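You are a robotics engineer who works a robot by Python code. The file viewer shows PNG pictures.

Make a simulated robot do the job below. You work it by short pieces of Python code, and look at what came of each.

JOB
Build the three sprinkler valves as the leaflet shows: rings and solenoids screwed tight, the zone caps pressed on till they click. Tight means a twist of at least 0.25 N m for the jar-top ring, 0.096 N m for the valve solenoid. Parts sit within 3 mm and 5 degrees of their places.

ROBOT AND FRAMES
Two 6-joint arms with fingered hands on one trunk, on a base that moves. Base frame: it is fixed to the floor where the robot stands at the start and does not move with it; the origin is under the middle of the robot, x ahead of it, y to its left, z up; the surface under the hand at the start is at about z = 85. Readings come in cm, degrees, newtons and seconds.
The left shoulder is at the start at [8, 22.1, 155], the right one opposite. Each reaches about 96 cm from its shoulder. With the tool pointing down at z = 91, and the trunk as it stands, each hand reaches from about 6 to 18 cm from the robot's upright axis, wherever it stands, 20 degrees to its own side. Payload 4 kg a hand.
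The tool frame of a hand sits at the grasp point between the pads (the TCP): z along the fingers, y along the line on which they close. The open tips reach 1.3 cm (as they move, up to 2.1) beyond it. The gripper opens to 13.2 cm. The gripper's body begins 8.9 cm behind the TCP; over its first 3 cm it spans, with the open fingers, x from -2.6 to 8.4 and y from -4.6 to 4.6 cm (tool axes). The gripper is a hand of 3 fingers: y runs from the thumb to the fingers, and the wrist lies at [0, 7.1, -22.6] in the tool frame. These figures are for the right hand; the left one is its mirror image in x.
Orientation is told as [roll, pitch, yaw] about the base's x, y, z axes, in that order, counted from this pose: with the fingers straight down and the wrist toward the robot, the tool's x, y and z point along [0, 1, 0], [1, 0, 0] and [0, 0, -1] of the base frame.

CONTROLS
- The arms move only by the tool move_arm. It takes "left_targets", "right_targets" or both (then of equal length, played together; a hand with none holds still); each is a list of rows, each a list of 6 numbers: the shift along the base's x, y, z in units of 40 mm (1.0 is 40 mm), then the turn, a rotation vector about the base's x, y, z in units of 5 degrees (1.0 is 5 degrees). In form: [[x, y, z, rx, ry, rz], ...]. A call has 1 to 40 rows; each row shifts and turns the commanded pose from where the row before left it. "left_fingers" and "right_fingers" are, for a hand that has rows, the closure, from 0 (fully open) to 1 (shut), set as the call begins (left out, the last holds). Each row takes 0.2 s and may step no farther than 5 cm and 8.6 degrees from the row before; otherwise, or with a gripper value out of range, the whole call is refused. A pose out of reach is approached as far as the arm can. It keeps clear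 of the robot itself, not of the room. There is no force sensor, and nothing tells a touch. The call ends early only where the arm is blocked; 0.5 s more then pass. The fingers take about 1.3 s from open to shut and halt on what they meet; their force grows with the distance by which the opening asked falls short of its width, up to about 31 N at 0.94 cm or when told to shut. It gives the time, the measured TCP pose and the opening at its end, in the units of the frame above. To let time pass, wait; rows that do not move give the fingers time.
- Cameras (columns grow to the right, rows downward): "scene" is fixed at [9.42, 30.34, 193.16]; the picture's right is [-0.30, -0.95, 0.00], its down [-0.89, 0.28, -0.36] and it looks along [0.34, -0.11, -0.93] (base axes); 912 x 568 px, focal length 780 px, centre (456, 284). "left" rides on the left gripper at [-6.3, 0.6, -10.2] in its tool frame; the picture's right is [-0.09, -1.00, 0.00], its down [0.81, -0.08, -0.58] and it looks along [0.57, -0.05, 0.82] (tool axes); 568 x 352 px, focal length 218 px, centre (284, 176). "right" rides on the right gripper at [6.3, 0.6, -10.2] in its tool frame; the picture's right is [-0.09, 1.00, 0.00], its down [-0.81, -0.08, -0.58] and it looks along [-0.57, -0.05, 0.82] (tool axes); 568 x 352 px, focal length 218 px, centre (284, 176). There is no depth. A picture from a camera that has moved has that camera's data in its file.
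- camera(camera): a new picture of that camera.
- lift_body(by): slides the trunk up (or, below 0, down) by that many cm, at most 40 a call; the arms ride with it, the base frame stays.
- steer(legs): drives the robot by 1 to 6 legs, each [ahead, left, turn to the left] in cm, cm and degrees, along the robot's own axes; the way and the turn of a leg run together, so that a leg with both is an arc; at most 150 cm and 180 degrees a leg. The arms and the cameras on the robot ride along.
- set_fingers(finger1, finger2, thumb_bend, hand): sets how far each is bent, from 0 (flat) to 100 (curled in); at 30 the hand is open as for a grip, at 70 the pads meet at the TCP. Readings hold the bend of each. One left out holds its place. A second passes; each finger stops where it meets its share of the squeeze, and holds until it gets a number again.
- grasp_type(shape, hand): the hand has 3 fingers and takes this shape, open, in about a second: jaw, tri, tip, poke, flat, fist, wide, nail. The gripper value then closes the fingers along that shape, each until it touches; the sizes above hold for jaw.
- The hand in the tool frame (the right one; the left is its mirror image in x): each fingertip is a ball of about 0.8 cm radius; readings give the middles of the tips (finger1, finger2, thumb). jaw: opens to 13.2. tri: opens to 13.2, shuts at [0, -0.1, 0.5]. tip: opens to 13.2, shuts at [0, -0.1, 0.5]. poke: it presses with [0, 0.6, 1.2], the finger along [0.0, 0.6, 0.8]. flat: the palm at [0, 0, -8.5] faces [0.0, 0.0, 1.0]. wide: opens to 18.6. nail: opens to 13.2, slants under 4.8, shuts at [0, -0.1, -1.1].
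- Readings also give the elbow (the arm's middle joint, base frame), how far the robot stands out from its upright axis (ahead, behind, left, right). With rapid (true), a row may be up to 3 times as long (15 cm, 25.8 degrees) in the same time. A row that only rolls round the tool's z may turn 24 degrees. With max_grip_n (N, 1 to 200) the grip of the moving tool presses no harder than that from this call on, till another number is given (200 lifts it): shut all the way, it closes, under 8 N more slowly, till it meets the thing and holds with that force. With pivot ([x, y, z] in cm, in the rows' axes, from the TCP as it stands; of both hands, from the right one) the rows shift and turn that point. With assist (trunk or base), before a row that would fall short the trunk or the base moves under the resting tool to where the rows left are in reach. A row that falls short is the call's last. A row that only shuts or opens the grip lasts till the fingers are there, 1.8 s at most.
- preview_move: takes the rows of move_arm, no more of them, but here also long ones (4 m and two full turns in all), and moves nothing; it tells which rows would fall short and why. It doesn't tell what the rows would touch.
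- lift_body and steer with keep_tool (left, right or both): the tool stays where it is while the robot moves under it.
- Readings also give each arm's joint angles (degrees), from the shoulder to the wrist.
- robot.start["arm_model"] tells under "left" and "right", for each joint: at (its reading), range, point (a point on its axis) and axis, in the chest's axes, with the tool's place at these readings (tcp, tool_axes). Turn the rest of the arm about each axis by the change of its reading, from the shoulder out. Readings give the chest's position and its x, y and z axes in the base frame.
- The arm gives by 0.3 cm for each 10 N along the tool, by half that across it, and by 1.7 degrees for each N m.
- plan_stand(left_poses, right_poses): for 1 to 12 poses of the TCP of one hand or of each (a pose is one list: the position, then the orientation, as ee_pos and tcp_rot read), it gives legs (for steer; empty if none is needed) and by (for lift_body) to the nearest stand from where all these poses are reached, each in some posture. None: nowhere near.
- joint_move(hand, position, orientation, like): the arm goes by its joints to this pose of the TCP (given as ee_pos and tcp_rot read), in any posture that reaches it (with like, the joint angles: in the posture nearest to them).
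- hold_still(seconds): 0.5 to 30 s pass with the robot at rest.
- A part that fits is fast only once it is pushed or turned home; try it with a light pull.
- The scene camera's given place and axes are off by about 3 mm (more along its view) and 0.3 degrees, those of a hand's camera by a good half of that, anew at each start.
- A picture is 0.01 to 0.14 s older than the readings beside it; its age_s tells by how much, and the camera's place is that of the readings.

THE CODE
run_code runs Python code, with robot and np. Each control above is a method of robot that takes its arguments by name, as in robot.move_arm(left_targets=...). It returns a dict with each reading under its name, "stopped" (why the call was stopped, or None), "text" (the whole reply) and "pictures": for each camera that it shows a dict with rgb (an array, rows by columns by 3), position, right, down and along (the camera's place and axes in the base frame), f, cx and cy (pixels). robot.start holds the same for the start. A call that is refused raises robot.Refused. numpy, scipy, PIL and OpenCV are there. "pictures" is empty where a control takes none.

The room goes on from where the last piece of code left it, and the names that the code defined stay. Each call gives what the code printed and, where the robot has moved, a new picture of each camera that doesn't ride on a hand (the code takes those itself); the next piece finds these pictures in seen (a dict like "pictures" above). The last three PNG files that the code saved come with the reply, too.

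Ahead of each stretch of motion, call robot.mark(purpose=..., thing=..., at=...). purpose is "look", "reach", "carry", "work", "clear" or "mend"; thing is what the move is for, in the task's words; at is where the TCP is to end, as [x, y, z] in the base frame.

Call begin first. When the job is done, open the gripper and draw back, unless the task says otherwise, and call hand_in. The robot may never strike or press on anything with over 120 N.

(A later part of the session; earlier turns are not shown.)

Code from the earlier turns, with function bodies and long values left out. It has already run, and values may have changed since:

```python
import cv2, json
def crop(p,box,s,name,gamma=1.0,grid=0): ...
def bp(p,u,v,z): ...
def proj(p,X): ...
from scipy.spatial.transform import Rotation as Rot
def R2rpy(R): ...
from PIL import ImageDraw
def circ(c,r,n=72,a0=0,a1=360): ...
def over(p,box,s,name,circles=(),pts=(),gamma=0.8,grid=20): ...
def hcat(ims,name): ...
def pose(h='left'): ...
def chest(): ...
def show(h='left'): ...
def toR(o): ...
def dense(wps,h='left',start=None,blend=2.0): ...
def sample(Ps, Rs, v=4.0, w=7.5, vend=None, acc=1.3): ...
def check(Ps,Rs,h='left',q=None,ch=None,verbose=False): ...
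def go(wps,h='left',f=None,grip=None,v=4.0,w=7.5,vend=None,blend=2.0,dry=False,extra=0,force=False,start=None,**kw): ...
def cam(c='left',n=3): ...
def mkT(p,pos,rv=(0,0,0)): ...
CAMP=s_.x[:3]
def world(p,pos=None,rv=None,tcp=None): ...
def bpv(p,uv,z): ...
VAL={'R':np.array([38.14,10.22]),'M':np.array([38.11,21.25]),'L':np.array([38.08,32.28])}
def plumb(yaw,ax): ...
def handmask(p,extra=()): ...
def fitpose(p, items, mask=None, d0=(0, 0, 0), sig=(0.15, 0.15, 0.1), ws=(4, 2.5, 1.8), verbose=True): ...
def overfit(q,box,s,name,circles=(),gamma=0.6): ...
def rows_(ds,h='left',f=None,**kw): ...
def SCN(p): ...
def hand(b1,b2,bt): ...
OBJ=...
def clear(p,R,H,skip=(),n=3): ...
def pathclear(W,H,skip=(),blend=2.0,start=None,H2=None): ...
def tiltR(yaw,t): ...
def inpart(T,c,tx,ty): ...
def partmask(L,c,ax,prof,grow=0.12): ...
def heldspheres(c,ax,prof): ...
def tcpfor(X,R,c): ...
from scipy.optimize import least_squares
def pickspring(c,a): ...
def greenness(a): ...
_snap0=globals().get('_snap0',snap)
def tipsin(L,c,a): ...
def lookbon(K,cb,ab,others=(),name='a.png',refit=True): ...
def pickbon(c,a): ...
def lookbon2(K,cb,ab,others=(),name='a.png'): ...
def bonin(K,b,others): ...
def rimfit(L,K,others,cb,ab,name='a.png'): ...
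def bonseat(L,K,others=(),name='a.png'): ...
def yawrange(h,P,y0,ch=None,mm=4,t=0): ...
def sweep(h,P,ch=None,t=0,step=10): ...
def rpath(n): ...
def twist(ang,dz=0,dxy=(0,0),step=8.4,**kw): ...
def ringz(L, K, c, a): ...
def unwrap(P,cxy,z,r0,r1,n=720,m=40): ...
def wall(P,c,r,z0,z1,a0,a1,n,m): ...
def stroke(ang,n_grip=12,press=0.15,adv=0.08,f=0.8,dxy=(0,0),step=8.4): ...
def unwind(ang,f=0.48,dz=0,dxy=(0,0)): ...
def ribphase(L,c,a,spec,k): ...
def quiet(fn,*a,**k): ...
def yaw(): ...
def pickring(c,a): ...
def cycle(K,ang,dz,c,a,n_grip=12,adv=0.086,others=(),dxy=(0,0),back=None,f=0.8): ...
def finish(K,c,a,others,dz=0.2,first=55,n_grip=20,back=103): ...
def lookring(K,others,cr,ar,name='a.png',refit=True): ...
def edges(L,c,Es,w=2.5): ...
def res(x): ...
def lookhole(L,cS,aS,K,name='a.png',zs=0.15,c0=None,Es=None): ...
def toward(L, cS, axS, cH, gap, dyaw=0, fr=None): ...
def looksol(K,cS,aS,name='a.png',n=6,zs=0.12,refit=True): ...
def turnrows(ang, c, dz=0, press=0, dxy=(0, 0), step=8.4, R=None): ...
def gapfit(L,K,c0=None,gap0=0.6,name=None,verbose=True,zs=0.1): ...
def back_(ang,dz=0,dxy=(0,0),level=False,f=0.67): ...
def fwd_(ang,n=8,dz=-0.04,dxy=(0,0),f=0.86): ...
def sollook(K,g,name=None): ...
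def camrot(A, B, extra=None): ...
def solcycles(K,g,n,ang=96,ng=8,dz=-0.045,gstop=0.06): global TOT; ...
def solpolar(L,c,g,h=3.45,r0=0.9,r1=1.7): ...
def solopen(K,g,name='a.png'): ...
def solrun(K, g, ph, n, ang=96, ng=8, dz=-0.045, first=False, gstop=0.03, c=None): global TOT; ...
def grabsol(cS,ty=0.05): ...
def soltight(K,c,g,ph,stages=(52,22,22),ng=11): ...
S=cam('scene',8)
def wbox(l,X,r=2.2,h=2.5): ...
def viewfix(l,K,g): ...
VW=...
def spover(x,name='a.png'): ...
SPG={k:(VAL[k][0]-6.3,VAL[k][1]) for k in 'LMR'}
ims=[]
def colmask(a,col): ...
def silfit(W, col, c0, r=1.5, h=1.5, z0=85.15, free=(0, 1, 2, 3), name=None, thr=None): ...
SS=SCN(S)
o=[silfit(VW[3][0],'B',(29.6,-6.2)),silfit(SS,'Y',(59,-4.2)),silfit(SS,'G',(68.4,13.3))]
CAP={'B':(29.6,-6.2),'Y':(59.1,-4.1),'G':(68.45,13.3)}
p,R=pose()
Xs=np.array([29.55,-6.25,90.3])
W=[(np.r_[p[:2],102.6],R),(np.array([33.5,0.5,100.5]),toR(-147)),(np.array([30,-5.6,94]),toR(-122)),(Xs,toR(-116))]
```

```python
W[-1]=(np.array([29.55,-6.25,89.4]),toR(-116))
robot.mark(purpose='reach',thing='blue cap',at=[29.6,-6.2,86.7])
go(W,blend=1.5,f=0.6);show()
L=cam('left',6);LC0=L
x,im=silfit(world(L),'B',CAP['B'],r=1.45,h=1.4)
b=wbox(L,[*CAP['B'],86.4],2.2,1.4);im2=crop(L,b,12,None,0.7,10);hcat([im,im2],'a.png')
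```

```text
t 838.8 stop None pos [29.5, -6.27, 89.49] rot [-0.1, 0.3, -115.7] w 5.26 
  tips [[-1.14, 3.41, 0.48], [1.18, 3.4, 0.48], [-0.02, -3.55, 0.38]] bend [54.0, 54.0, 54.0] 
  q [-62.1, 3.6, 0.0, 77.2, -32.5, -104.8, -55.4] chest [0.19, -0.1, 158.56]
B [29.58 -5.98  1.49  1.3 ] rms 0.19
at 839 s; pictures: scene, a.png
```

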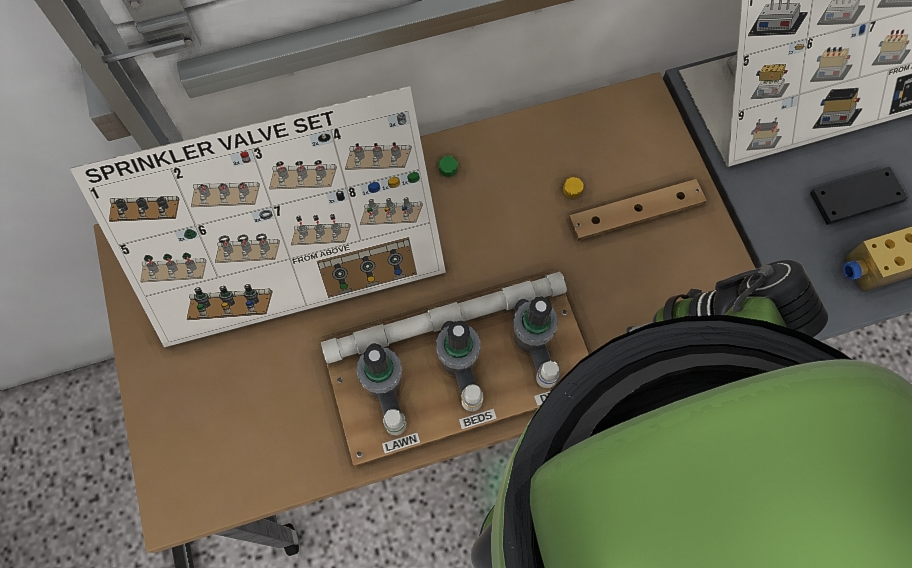

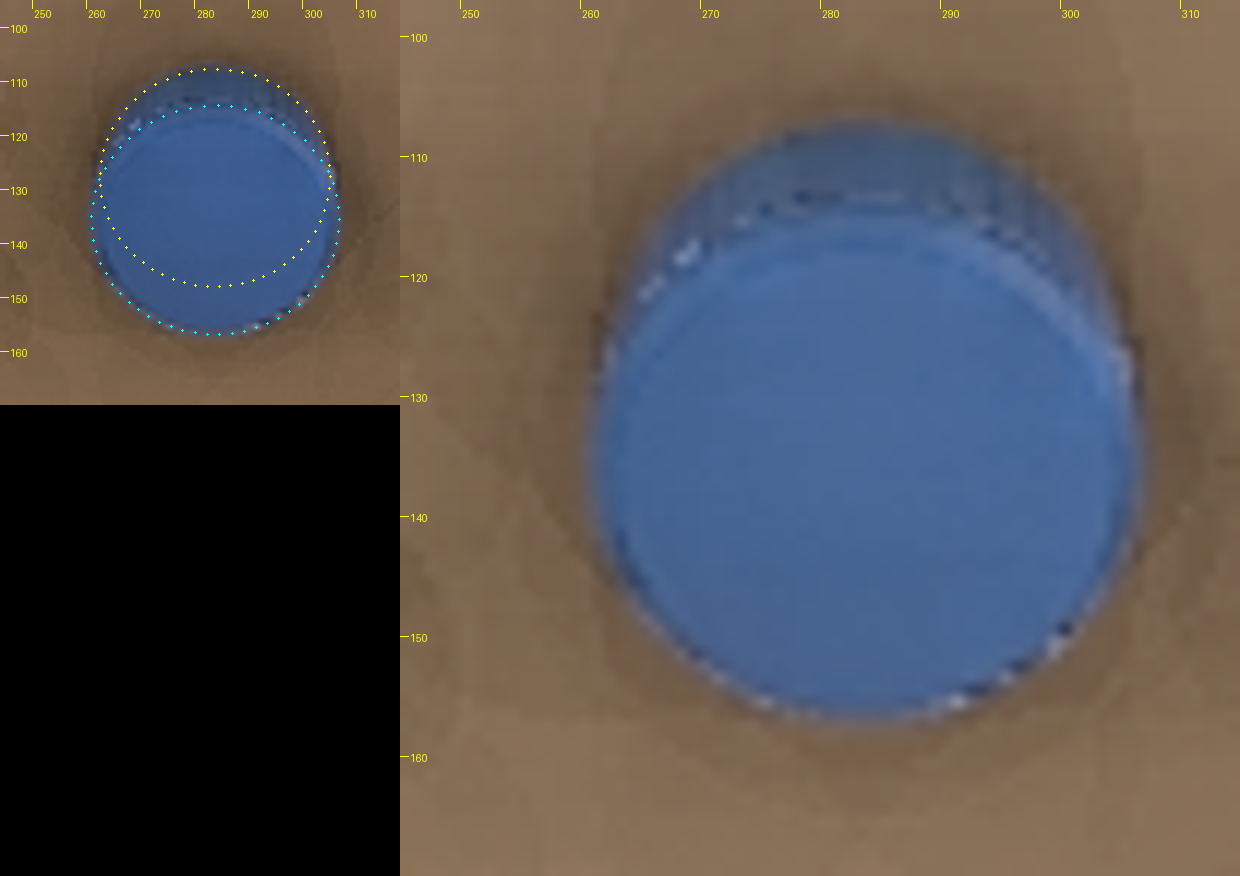

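```python
for b in (54,57,60,63):
    H=hand(b,b,b);z=H[:,2]+H[:,3];print(b,[(H[i,:3].round(2),round(z[i],2)) for i in np.argsort(-z)[:6]])
```

```text
54 [(array([-1.55,  3.78,  1.41]), np.float64(1.51)), (array([-0.85,  3.78,  1.41]), np.float64(1.51)), (array([1.55, 3.78, 1.41]), np.float64(1.51)), (array([0.85, 3.78, 1.41]), np.float64(1.51)), (array([-0.35, -3.78,  1.41]), np.float64(1.51)), (array([ 0.35, -3.78,  1.41]), np.float64(1.51))]
57 [(array([-1.55,  3.23,  1.43]), np.float64(1.53)), (array([-0.85,  3.23,  1.43]), np.float64(1.53)), (array([1.55, 3.23, 1.43]), np.float64(1.53)), (array([0.85, 3.23, 1.43]), np.float64(1.53)), (array([-0.35, -3.23,  1.43]), np.float64(1.53)), (array([ 0.35, -3.23,  1.43]), np.float64(1.53))]
60 [(array([-1.55,  2.69,  1.44]), np.float64(1.54)), (array([-0.85,  2.69,  1.44]), np.float64(1.54)), (array([1.55, 2.69, 1.44]), np.float64(1.54)), (array([0.85, 2.69, 1.44]), np.float64(1.54)), (array([-0.35, -2.69,  1.44]), np.float64(1.54)), (array([ 0.35, -2.69,  1.44]), np.float64(1.54))]
63 [(array([-1.55,  2.15,  1.45]), np.float64(1.55)), (array([-0.85,  2.15,  1.45]), np.float64(1.55)), (array([1.55, 2.15, 1.45]), np.float64(1.55)), (array([0.85, 2.15, 1.45]), np.float64(1.55)), (array([-0.35, -2.15,  1.45]), np.float64(1.55)), (array([ 0.35, -2.15,  1.45]), np.float64(1.55))]
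at 839 s; pictures: none, as the robot has not moved
```

```python
def capdown(col,L,x,zt=86.69):
    p,R=L['tcp'],L['R'];Rn=tiltR(yaw(),2.0);Xn=np.r_[x[:2],85.15]-Rn@np.array([0,0.07,1.54]);Xn[2]=zt;d=Xn-p;rv=np.degrees(Rot.from_matrix(Rn@R.T).as_rotvec());print(d.round(2),rv.round(1))
    rows_([np.r_[d*[a,a,b],rv*a] for a,b in [(0.5,0.3),(0.5,0.38),(0,0.22),(0,0.10)]],f=0.66,max_grip_n=10);show()
    L=cam('left',6);x,im=silfit(world(L),col,x[:2],r=1.48,h=1.3,free=(0,1,2));c=L['R'].T@(np.r_[x[:2],85.15]-L['tcp']);print('cap base in tool',c.round(2))
    hcat([im,crop(L,(215,95,345,200),6,None,0.7,10)],'a.png');return L,c
L,cC=capdown('B',LC0,x,zt=86.73);LC1=L
```

```text
[ 0.13  0.4  -2.76] [-2.1  0.9  0. ]
t 840.1 stop None pos [29.52, -5.97, 86.76] rot [0.0, -2.2, -115.8] w 4.49 
  tips [[-1.25, 2.99, 0.53], [1.22, 3.04, 0.66], [0.01, -3.08, 0.36]] bend [57.0, 56.0, 56.0] 
  q [-60.7, 3.5, 0.0, 72.9, -30.6, -98.8, -53.7] chest [0.19, -0.09, 158.56]
B [29.56 -6.08  1.51  1.3 ] rms 0.39
cap base in tool [0.08 0.02 1.61]
at 840 s; pictures: scene, a.png
```

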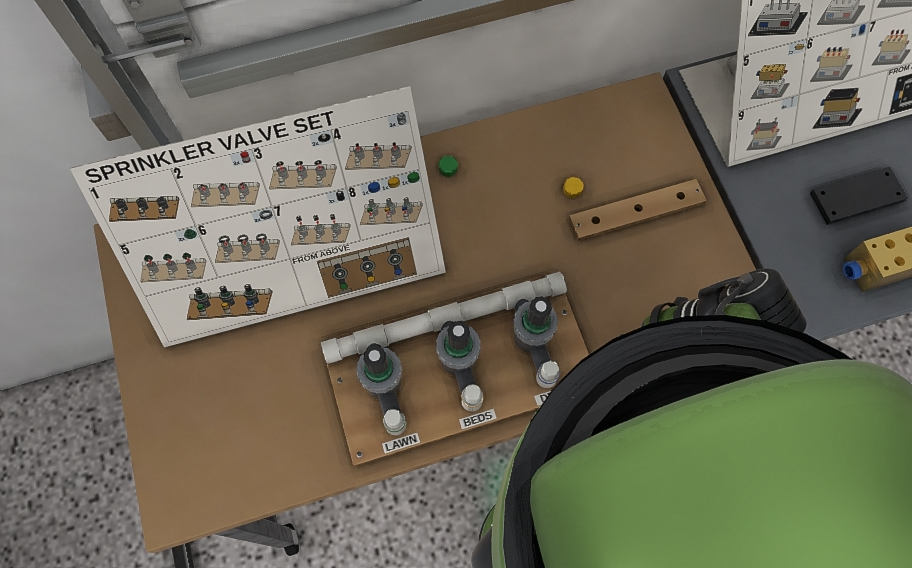

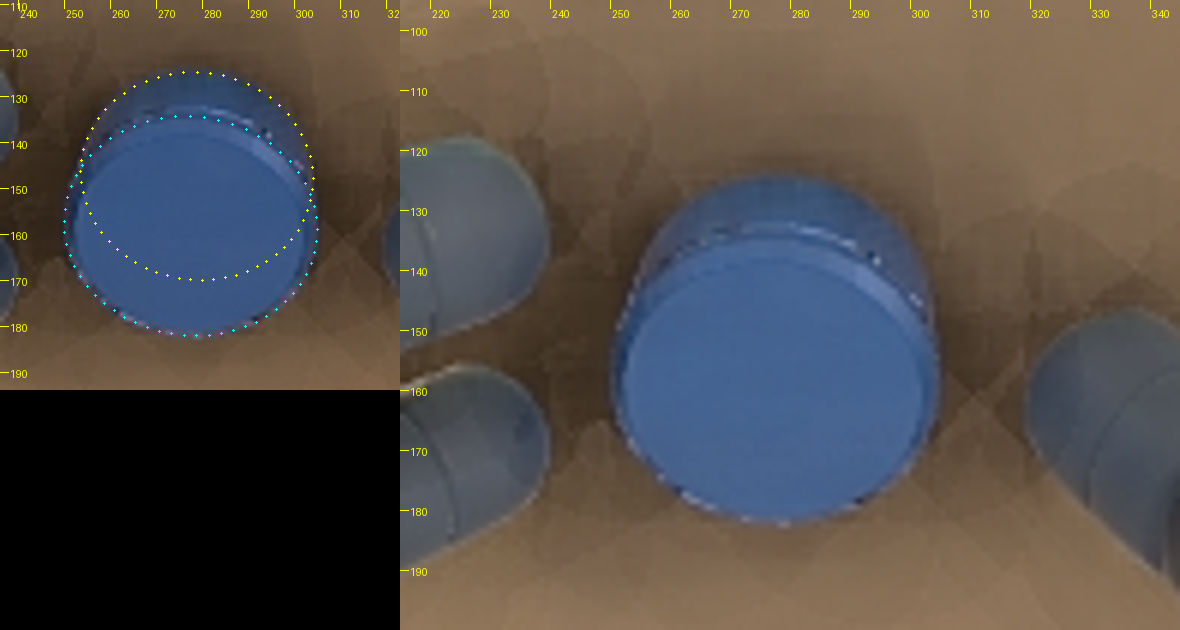

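```python
d=pose()[1]@np.array([cC[0]*0.7,0,0])
rows_([np.r_[d[:2],-0.1],(0,0,0)],f=0.86,max_grip_n=10);show()
L=cam('left',6);LC2=L
ECAP=[(1.4,1.35,0,360,0)]
x,im=silfit(world(L),'B',x[:2],r=1.5,h=1.3,free=(0,1))
hcat([im,crop(L,(215,95,345,200),6,None,0.7,10)],'a.png')
```

```text
t 841.0 stop None pos [29.69, -5.89, 86.49] rot [0.0, -2.3, -115.8] w 2.58 
  tips [[-1.15, 1.95, 0.49], [1.27, 1.91, 0.47], [-0.01, -1.89, 0.28]] bend [63.0, 64.0, 62.0] 
  q [-60.6, 3.6, 0.0, 72.5, -30.6, -98.6, -53.6] chest [0.19, -0.07, 158.56]
B [29.54 -6.08  1.5   1.3 ] rms 13.37
at 841 s; pictures: scene, a.png
```

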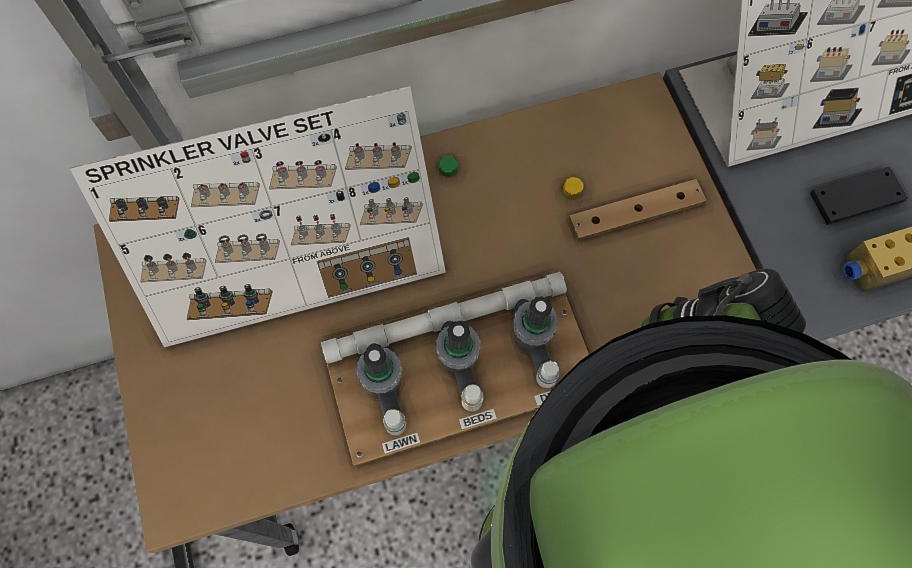

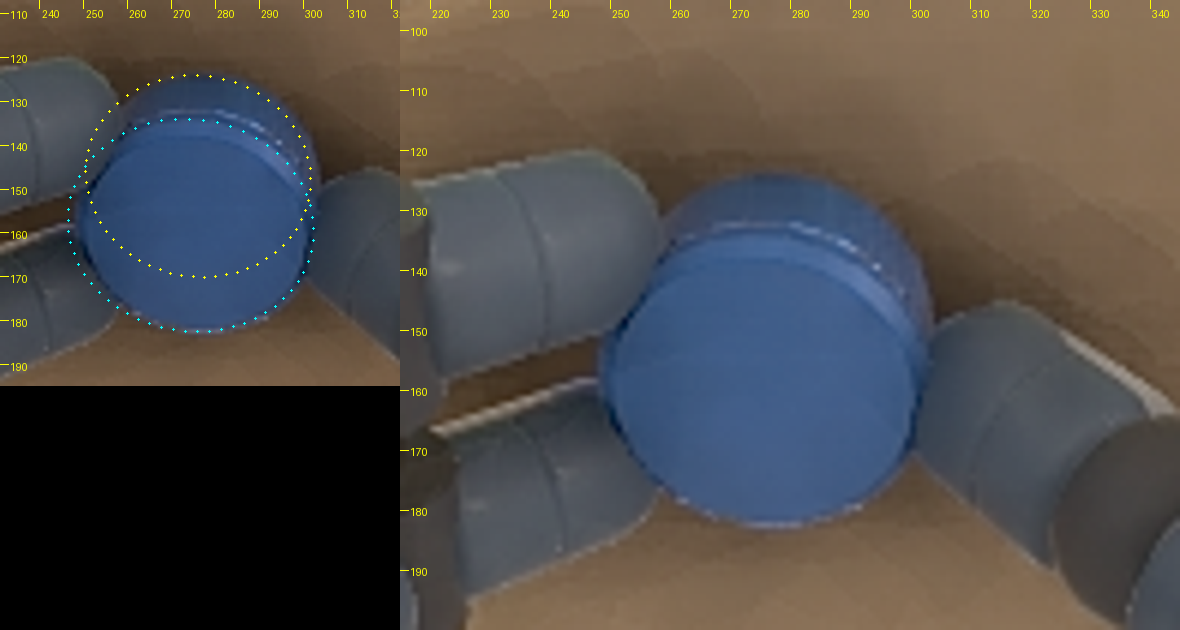

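```python
def colimg(L,col):
    f=colmask(L['rgb'],col);return f*400
def capfit(L,col,c0,ax0=None,sig=(0.3,0.3,0.05),tsig=0.05,name=None,verbose=True,par=None):
    P=par or CPAR;T=mkT(L,CAMP);dn=L['R'].T@np.array([0,0,-1.]) if ax0 is None else np.array(ax0,float)
    x0=np.r_[c0,dn[:2]/dn[2]];x=x0.copy();hm=handmask(L);chan=lambda a:colmask(a,col)*400
    Es=[(0,P['rb'],118,242,1),(P['hs'],P['rs'],-65,65,1),(P['ht'],P['rt'],100,260,0)]
    for w in (3.5,2.2,1.4):
        q=inpart(T,x[:3],x[3],x[4]);az=np.degrees(np.arctan2(-q['position'][1],-q['position'][0]));O=[]
        for z,r,a0,a1,cc in Es:
            uv=_snap0(q,np.r_[0,0,z],r,az+a0,az+a1,int((a1-a0)/3),w if cc else min(w,1.5),-1 if cc else 0,chan if cc else None,hm if cc else None,3 if cc else 1.5,0.6);O.append((z,r,uv,1.0 if cc else 0.6))
        def res(x):
            q=inpart(T,x[:3],x[3],x[4]);o=[(x[:3]-x0[:3])/np.array(sig),(x[3:]-x0[3:])/tsig]
            for z,r,uv,wt in O:
                if len(uv):X=bpv(q,uv,z);o.append(wt*(np.hypot(X[:,0],X[:,1])-r)*218/np.linalg.norm(X-q['position'],axis=1)/0.8)
            return np.concatenate(o)
        s=least_squares(res,x,loss='soft_l1',f_scale=0.5);x=s.x
    ax=np.r_[x[3:],1];ax/=np.linalg.norm(ax);q=inpart(T,x[:3],x[3],x[4]);d0=L['R'].T@np.array([0,0,-1.])
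    if verbose:print('cap base',x[:3].round(2),'lean',np.degrees(np.arctan(x[3:])).round(1),'plumb would be',np.degrees(d0[:2]).round(1),'n',[len(o[2]) for o in O],'mean r',[np.median(np.hypot(*bpv(q,uv,z)[:,:2].T)).round(3) for z,r,uv,_ in O if len(uv)],'rms',(np.sqrt(np.mean(s.fun[5:]**2))*0.8).round(2))
    box=(235,100,320,195);im=over(q,box,7,None,[((0,0,z),r) for z,r,*_ in Es],gamma=0.7,grid=10);d=ImageDraw.Draw(im)
    for z,r,uv,_ in O:
        for u,v in (uv-box[:2])*7 if len(uv) else []:d.ellipse([u-1.5,v-1.5,u+1.5,v+1.5],fill=(255,0,0))
    if name:im.save(name)
    return x[:3],ax,im
CPAR=dict(rb=1.49,hs=1.3,rs=1.49,ht=1.42,rt=1.36)
o=[capfit(LC0,'B',[-0.1,-0.3,4.3],tsig=0.002),capfit(LC1,'B',[0.08,0.02,1.58],tsig=0.002),capfit(LC2,'B',[0.05,0.08,1.48],tsig=0.05)]
hcat([i[2] for i in o[1:]],'a.png')
```

```text
cap base [-0.08 -0.27  4.29] lean [0.1 0.3] plumb would be [0.1 0.3] n [41, 43, 3] mean r [np.float64(1.49), np.float64(1.49), np.float64(1.304)] rms 0.15
cap base [-0.04  0.04  1.41] lean [-0.  -2.2] plumb would be [ 0.  -2.2] n [41, 43, 33] mean r [np.float64(1.497), np.float64(1.49), np.float64(1.329)] rms 0.24
cap base [-0.14  0.08  1.24] lean [-1.2 -4. ] plumb would be [ 0.  -2.3] n [35, 30, 49] mean r [np.float64(1.496), np.float64(1.495), np.float64(1.343)] rms 0.24
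at 841 s; pictures: a.png
```

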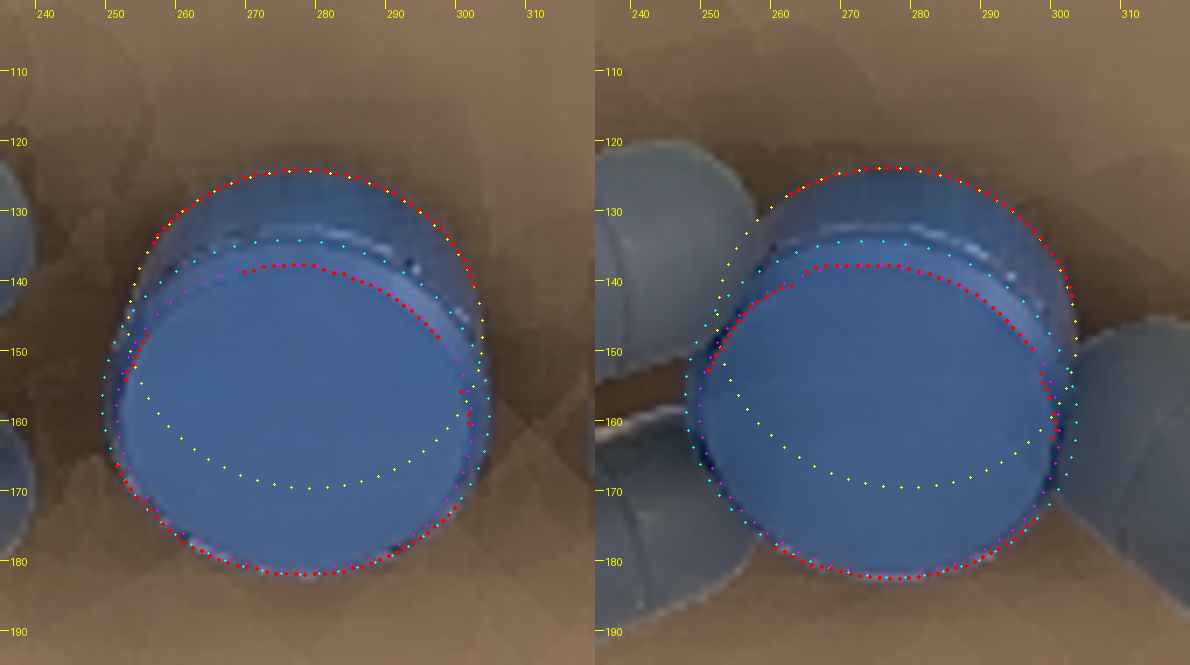

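```python
CPAR=dict(rb=1.5,hs=1.3,rs=1.5,ht=1.42,rt=1.345)
cC,aC,_=capfit(LC2,'B',[0.03,0.08,1.55],sig=(0.3,0.3,0.005));capfit(LC1,'B',[0.08,0.02,1.63],sig=(0.3,0.3,0.005))
OBJ.pop('capB',None)
def capcarry(K,cC,aC,mids,yw=-103,gap=1.5,lift=2.5,v=3.4):
    p,R=pose();Rf=plumb(yw,aC);Xf=tcpfor([*SPG[K],91.55+gap],Rf,cC)-[0.06,0.03,0]
    W=([(p+[0,0,lift],R)] if lift else [])+mids+[(Xf,Rf)]
    H=np.vstack([hand(63,63,63),heldspheres(cC,aC,[(0,1.45,1.5)])]);m=pathclear(W[1:] if lift else W,H,start=W[0] if lift else None)
    print(check(*sample(*dense(W,'left',None,1.5),v=v,w=7.5,vend=None)));assert m>0.8
    robot.mark(purpose='carry',thing={'R':'blue cap to the DRIP spigot','M':'yellow cap to the BEDS spigot','L':'green cap to the LAWN spigot'}[K],at=Xf.round(1).tolist())
    go(W,blend=1.5,v=v);show()
aC=np.array([-0.005,-0.06,1])
capcarry('R',cC,aC,[(np.array([30.2,-2,94]),tiltR(-113,2.5)),(np.array([31.4,6,95.2]),tiltR(-107,3))],yw=-105)
L=cam('left',6);LC3=L
cC,aC,im=capfit(L,'B',cC,ax0=aC,sig=(0.3,0.3,0.005))
hcat([im,crop(L,(190,50,370,290),4,None,0.8,20)],'a.png')
```

```text
cap base [0.04 0.   1.55] lean [ 0.3 -6.2] plumb would be [ 0.  -2.3] n [34, 20, 49] mean r [np.float64(1.515), np.float64(1.527), np.float64(1.342)] rms 0.45
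cap base [0.07 0.04 1.59] lean [ 0.4 -1.7] plumb would be [ 0.  -2.2] n [40, 43, 46] mean r [np.float64(1.531), np.float64(1.52), np.float64(1.341)] rms 0.4
closest ((1.33, 'spR', 43), array([31.7,  9.3, 94.7]))
(np.float64(6.2), np.float64(0.0), array([ -37.,  -15.,  105.,  -34., -103.,  -71.]))
t 843.4 stop None pos [31.85, 10.4, 94.71] rot [0.4, -3.3, -105.2] w 2.52 
  tips [[-1.24, 1.83, 0.47], [1.24, 1.94, 0.44], [-0.01, -1.89, 0.28]] bend [63.0, 64.0, 63.0] 
  q [-38.2, -15.4, 0.0, 105.5, -34.6, -103.2, -71.2] chest [0.24, 0.04, 158.57]
cap base [0.07 0.02 1.55] lean [ 1.4 -5.2] plumb would be [-0.4 -3.3] n [32, 29, 51] mean r [np.float64(1.521), np.float64(1.517), np.float64(1.342)] rms 0.38
at 843 s; pictures: scene, a.png
```

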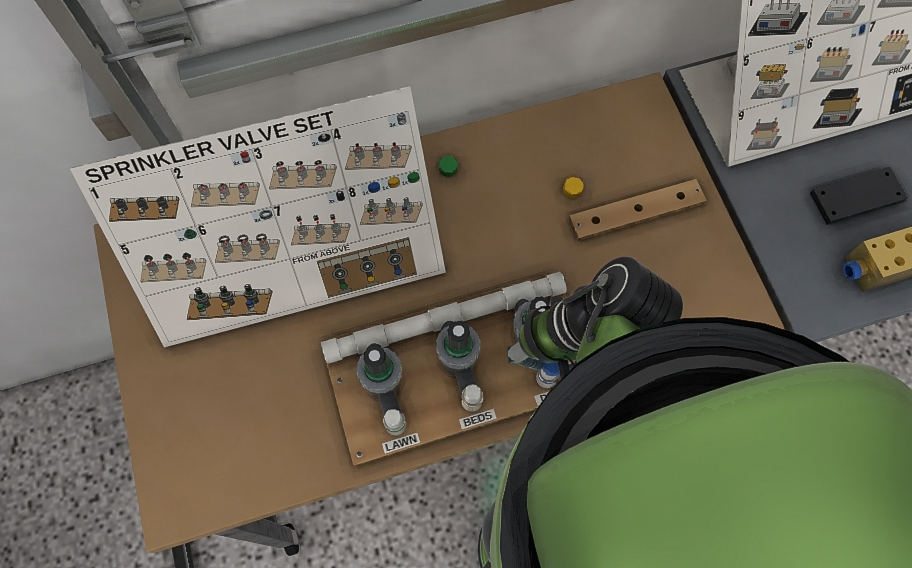

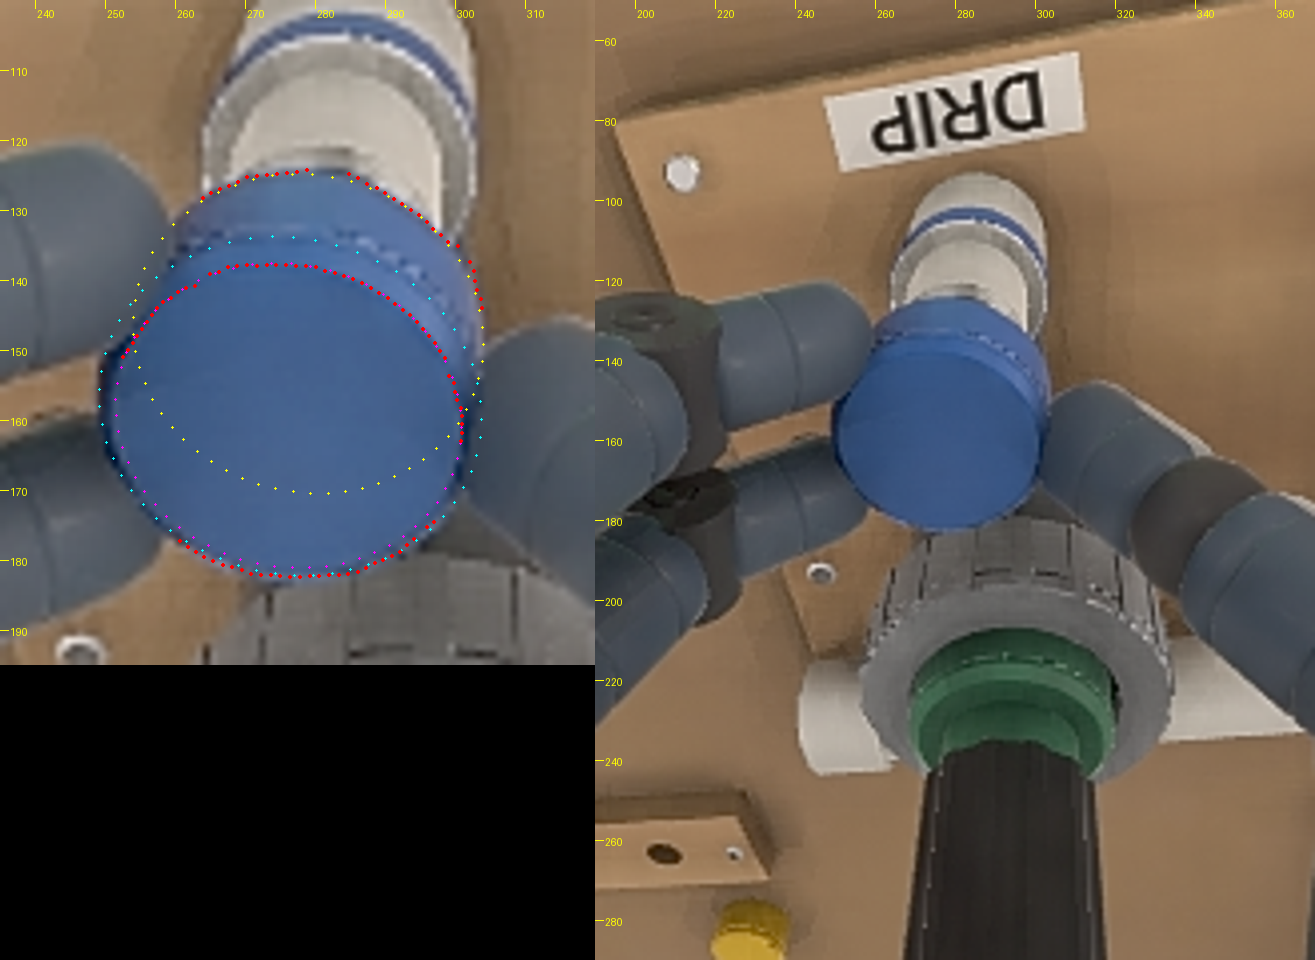

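```python
ESPG=[(89.85,1.09,110,250,-1),(86.4,1.3,115,245,-1),(89.85,1.43,80,115,0),(89.85,1.43,245,280,0),(89.0,1.44,145,215,1)]
EVAL=[(93.45,1.9,105,255,'g'),(93.45,2.89,60,110,0),(93.45,2.89,250,300,0),(99.35,0.69,0,360,-1)]
def spfit(L,K,cC,aC,name='a.png',zs=0.08,Es=None):
    m=handmask(L)|partmask(L,cC,aC,[(0,1.42,1.5)],0.08)
    Q=fitpose(L,[(SPG[K],Es or ESPG),(VAL[K],EVAL)],m,sig=(0.2,0.2,zs),ws=(4,2.5,1.5))
    b=Q['tcp']+Q['R']@cC-np.r_[SPG[K],91.55];u=-Q['R']@aC/np.linalg.norm(aC);print('cap base rel. spigot top',b.round(2),'tilt x,y',np.degrees(u[:2]).round(1))
    if name:overfit(Q,(215,70,355,352),4.2,name,gamma=0.8)
    return Q,b
Q,b=spfit(L,'R',cC,aC)
```

```text
offset [ 0.21 -0.1  -0.12] rot [-0.24  0.37  0.03] n [23, 20, 8, 8, 11, 10, 7, 7, 60] rms px 0.51
cap base rel. spigot top [ 0.2  -0.08  1.47] tilt x,y [-1.8 -1.1]
at 843 s; pictures: a.png
```

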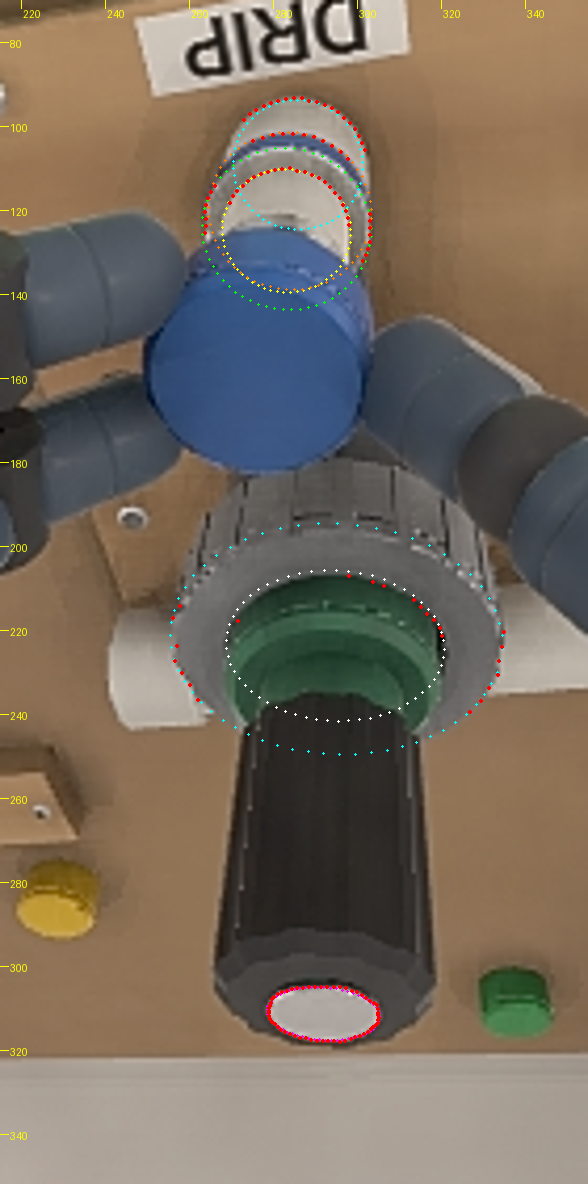

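```python
def capto(Q,K,cC,aC,gap,fr=((0.6,0.45),(0.4,0.38),(0,0.17)),level=True):
    Rn=plumb(R2rpy(Q['R'])[2],aC) if level else Q['R'];d=np.r_[SPG[K],91.55+gap]-Rn@cC-Q['tcp'];rv=np.degrees(Rot.from_matrix(Rn@Q['R'].T).as_rotvec());print('move',d.round(2),rv.round(1))
    return [np.r_[d*[a,a,b],rv*a] for a,b in fr]
aC=np.array([0.01,-0.085,1]);cC=np.array([0.05,0.03,1.55])
rows_(capto(Q,'R',cC,aC,0.25));show()
L=cam('left',6);LC4=L;Q,b=spfit(L,'R',cC,aC)
```

```text
move [-0.15  0.12 -1.22] [-1.  1. -0.]
t 844.4 stop None pos [31.59, 10.53, 93.43] rot [-0.5, -4.2, -105.4] w 2.52 
  tips [[-1.24, 1.83, 0.47], [1.24, 1.94, 0.44], [-0.01, -1.89, 0.28]] bend [63.0, 64.0, 63.0] 
  q [-37.1, -15.3, 0.0, 103.6, -33.4, -101.3, -71.3] chest [0.24, 0.04, 158.57]
offset [ 0.35 -0.09 -0.04] rot [-0.34  0.36  0.3 ] n [18, 19, 4, 2, 11, 5, 6, 5, 60] rms px 0.47
cap base rel. spigot top [0.04 0.03 0.28] tilt x,y [ 0.1 -0.3]
at 844 s; pictures: scene, a.png
```

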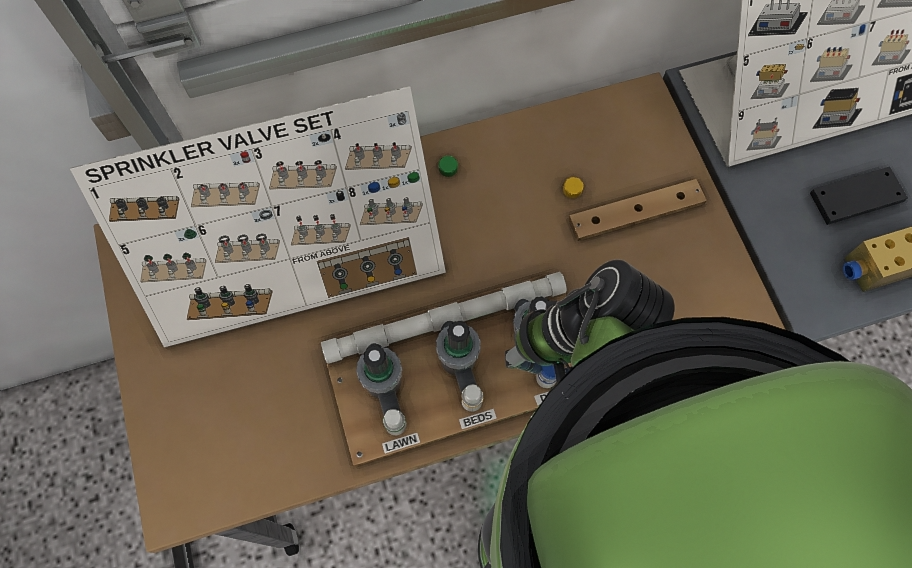

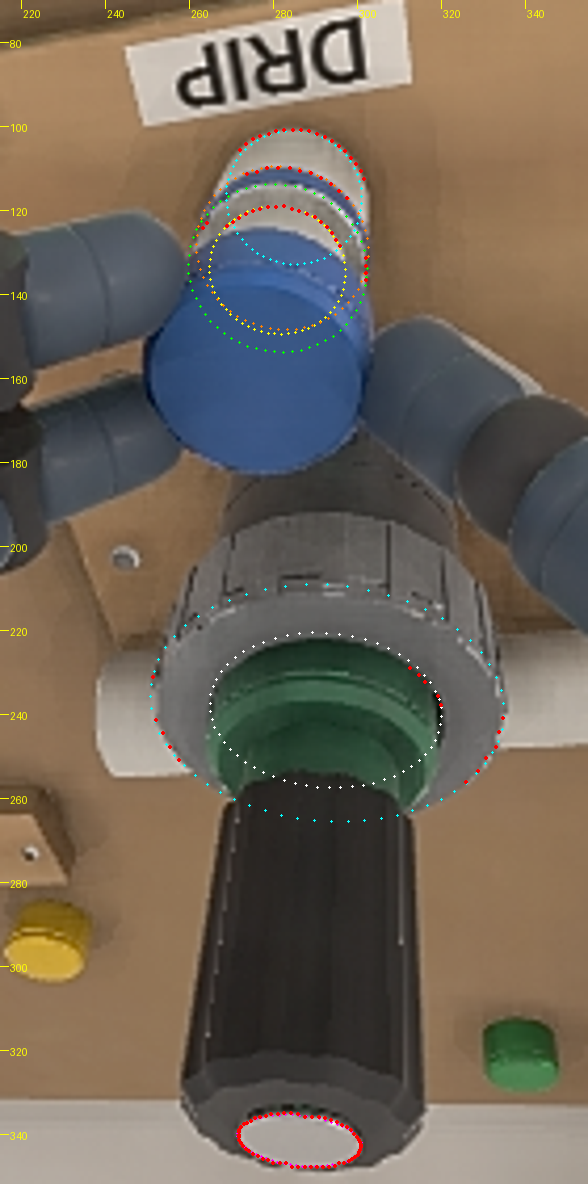

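```python
robot.mark(purpose='work',thing='press the blue cap on',at=[31.8,10.3,91.7])
rows_([(-0.03,-0.02,-0.3),(0,0,-0.4),(0,0,-0.3)]);show()
def caplook(K,col,cC,aC,name='a.png'):
    L=cam('left',6);c,a,im=capfit(L,col,cC,ax0=aC,sig=(0.02,0.3,0.3),tsig=0.02)
    m=handmask(L)|partmask(L,c,a,[(0,1.42,1.5)],0.08)
    Q=fitpose(L,[(SPG[K],ESPG[1:]),(VAL[K],EVAL[1:3]+[(94.25,1.8,110,250,0),(91.58,2.89,130,230,0)])],m,d0=(0.2,-0.05,0),sig=(0.2,0.2,0.1),ws=(4,2.5,1.5))
    b=Q['tcp']+Q['R']@c-np.r_[SPG[K],91.55];print('tcp',Q['tcp'].round(2),'cap base rel. spigot top',b.round(2),'chest',chest())
    hcat([im,overfit(Q,(215,80,355,300),4,None,gamma=0.8)],name);return L,Q,c,a,b
L,Q,c_,a_,b=caplook('R','B',cC,aC);LC5=L
```

```text
t 845.4 stop None pos [31.71, 10.51, 92.62] rot [-0.4, -4.4, -105.4] w 2.52 
  tips [[-1.24, 1.83, 0.47], [1.22, 1.78, 0.4], [0.05, -2.0, 0.27]] bend [64.0, 64.0, 63.0] 
  q [-37.2, -15.0, 0.0, 101.7, -33.3, -100.0, -70.2] chest [0.28, 0.06, 158.56]
cap base [0.09 0.02 1.26] lean [ 7.4 -4.8] plumb would be [ 0.4 -4.4] n [36, 25, 51] mean r [np.float64(1.494), np.float64(1.496), np.float64(1.349)] rms 0.36
offset [ 0.11 -0.07 -0.34] rot [-0.59 -0.39  0.03] n [20, 3, 11, 6, 6, 18, 13] rms px 0.59
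tcp [31.89 10.34 92.34] cap base rel. spigot top [ 0.1  -0.02 -0.47] chest [  0.28   0.06 158.56]
at 845 s; pictures: scene, a.png
```

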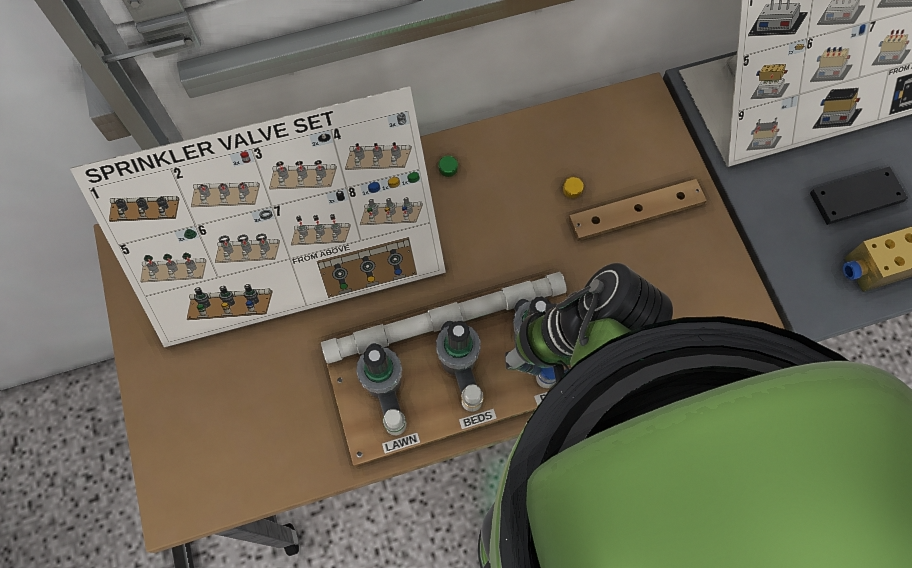

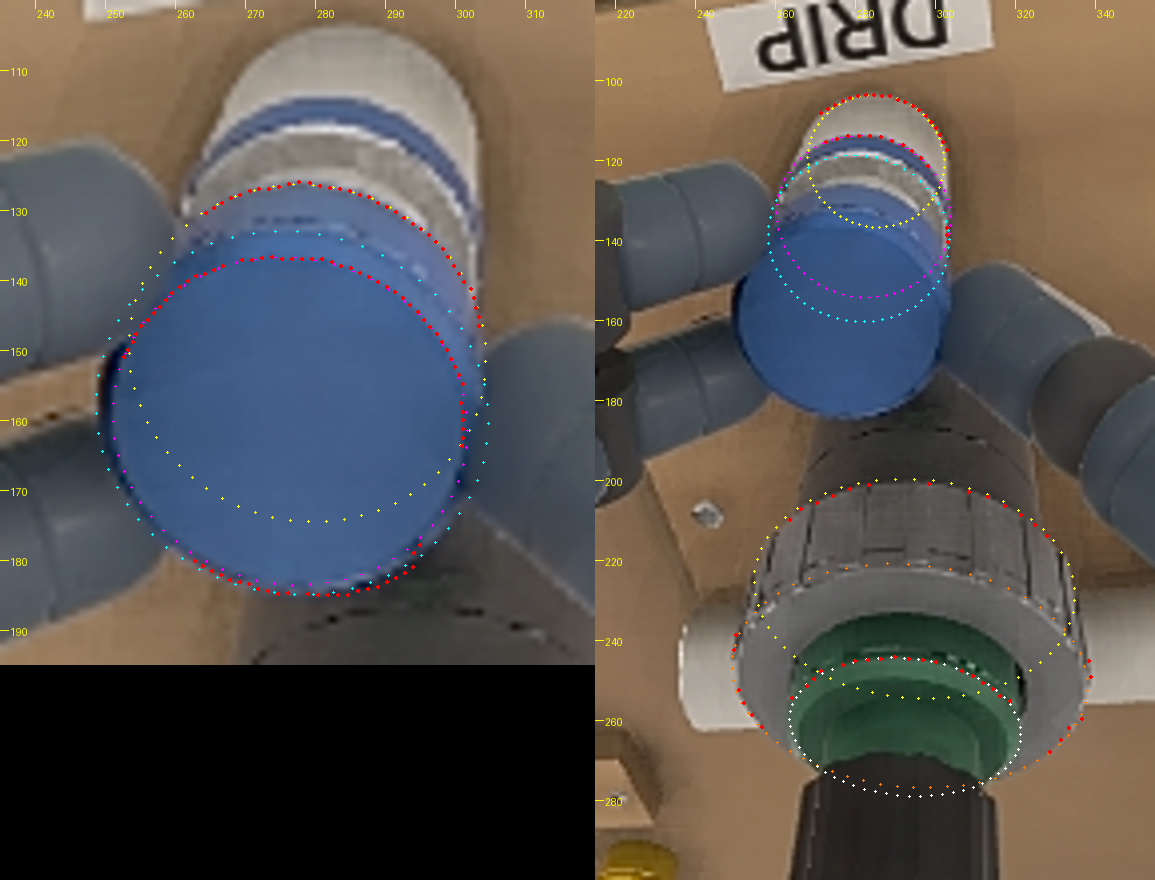

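```python
for sg in [(0.3,0.3,0.3),(0.05,0.3,0.3)]:
    c_,a_,im=capfit(LC5,'B',[0.15,0.02,1.35],ax0=[0.13,-0.085,1],sig=sg,tsig=0.2)
c4,a4,im4=capfit(LC4,'B',cC,ax0=aC,sig=(0.3,0.3,0.3),tsig=0.2)
hcat([crop(l,(240,95,315,195),9,None,0.7,10) for l in (LC4,LC5)],'a.png')
hcat([im4,im],'b.png')
S=cam('scene',8);crop(S,(505,335,575,405),12,'c.png',0.8,10)
```

```text
cap base [0.11 0.01 1.3 ] lean [ 7.7 -4.9] plumb would be [ 0.4 -4.4] n [36, 26, 51] mean r [np.float64(1.5), np.float64(1.501), np.float64(1.346)] rms 0.37
cap base [0.12 0.01 1.31] lean [ 7.8 -5. ] plumb would be [ 0.4 -4.4] n [36, 26, 51] mean r [np.float64(1.501), np.float64(1.502), np.float64(1.345)] rms 0.38
cap base [-0.    0.03  1.41] lean [ 1.  -4.7] plumb would be [ 0.5 -4.2] n [35, 25, 51] mean r [np.float64(1.5), np.float64(1.504), np.float64(1.344)] rms 0.23
at 845 s; pictures: a.png, b.png, c.png
```

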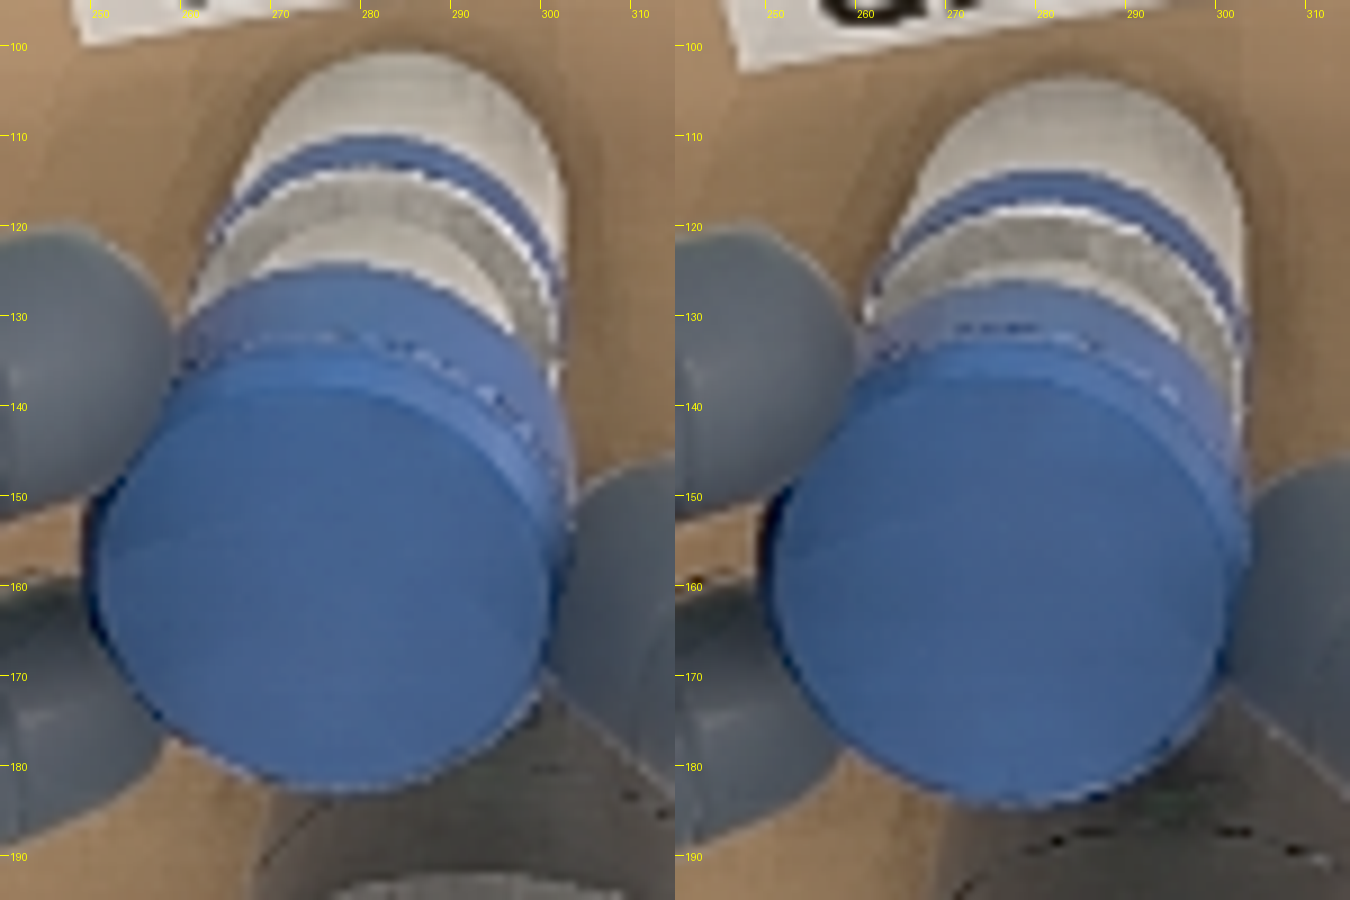

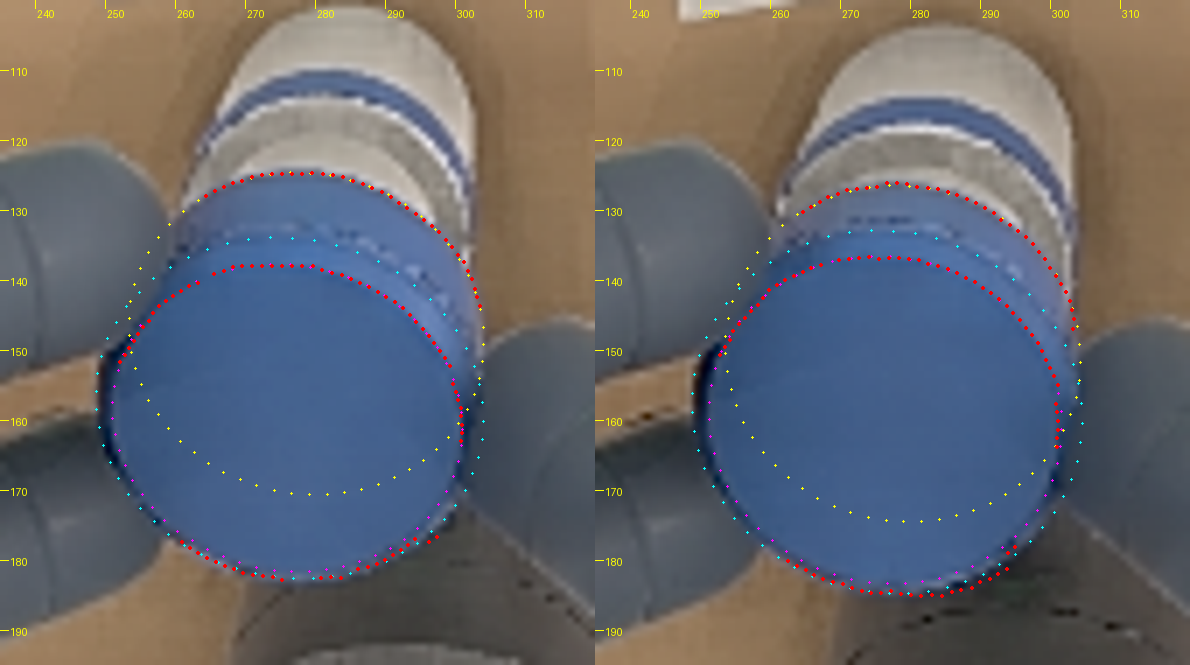

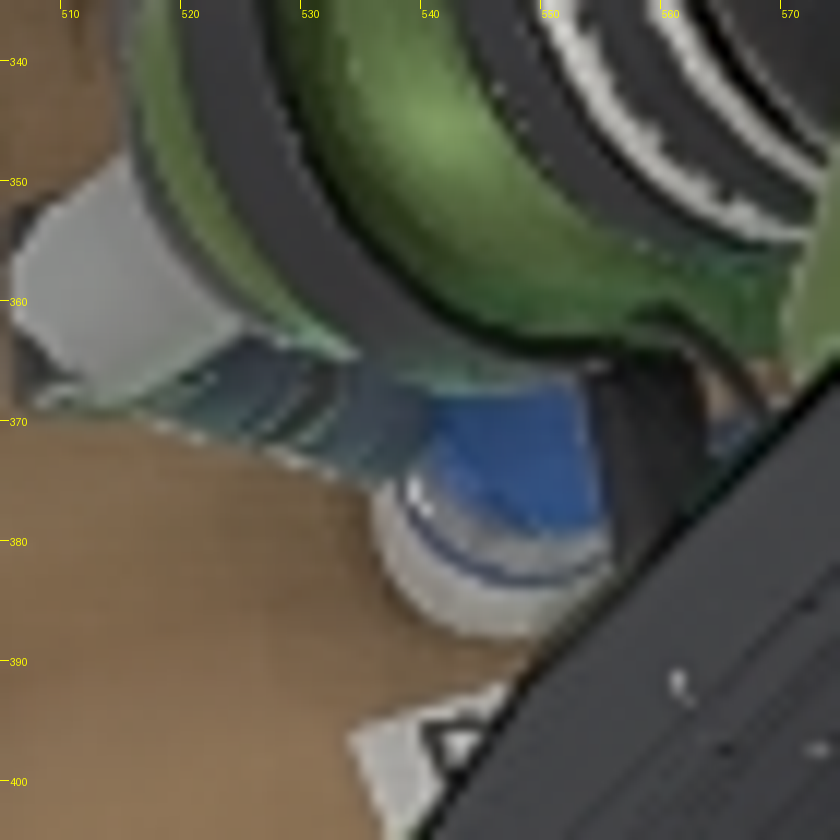

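```python
robot.mark(purpose='mend',thing='level the blue cap on its spigot',at=[31.95,10.3,92.3])
p,R=pose();rvv=R@np.array([0,-1,0.])*4.0
print('axis after',(Rot.from_rotvec(np.radians(rvv)).as_matrix()@R@a_).round(3),'before',(R@a_).round(3))
piv=R@c_;d=piv-Rot.from_rotvec(np.radians(rvv)).apply(piv)+R@np.array([0.08,0,0]);d[2]=-0.08;print(d)
Rn=Rot.from_rotvec(np.radians(rvv)).as_matrix()@R;print(clear(np.r_[SPG['R'],91.6],Rn,hand(63,63,63),skip=('spR',),n=1))
assert abs((Rn@a_)[0])<abs((R@a_)[0])
rows_([np.r_[d*0.6,rvv*0.5],np.r_[d*0.4,rvv*0.5]]);show()
L=cam('left',6);LC6=L;c_,a_,im=capfit(L,'B',c_,ax0=a_,sig=(0.3,0.3,0.3),tsig=0.2);hcat([im,crop(L,(240,95,315,195),7,None,0.7,10)],'a.png')
```

```text
axis after [ 0.06 -0.01 -1.  ] before [ 0.13 -0.02 -0.99]
[ 0.17 -0.05 -0.08]
[(1.84, 'vR', 53)]
t 846.1 stop None pos [31.75, 10.38, 92.29] rot [-4.2, -4.5, -105.0] w 2.51 
  tips [[-1.24, 1.83, 0.47], [1.22, 1.78, 0.4], [0.05, -2.0, 0.27]] bend [64.0, 64.0, 63.0] 
  q [-35.8, -12.6, 0.0, 99.4, -32.4, -102.4, -73.5] chest [0.16, -0.17, 158.58]
cap base [0.06 0.   1.28] lean [ 6.4 -5.4] plumb would be [ 4.2 -4.5] n [33, 18, 52] mean r [np.float64(1.502), np.float64(1.514), np.float64(1.341)] rms 0.34
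at 846 s; pictures: scene, a.png
```

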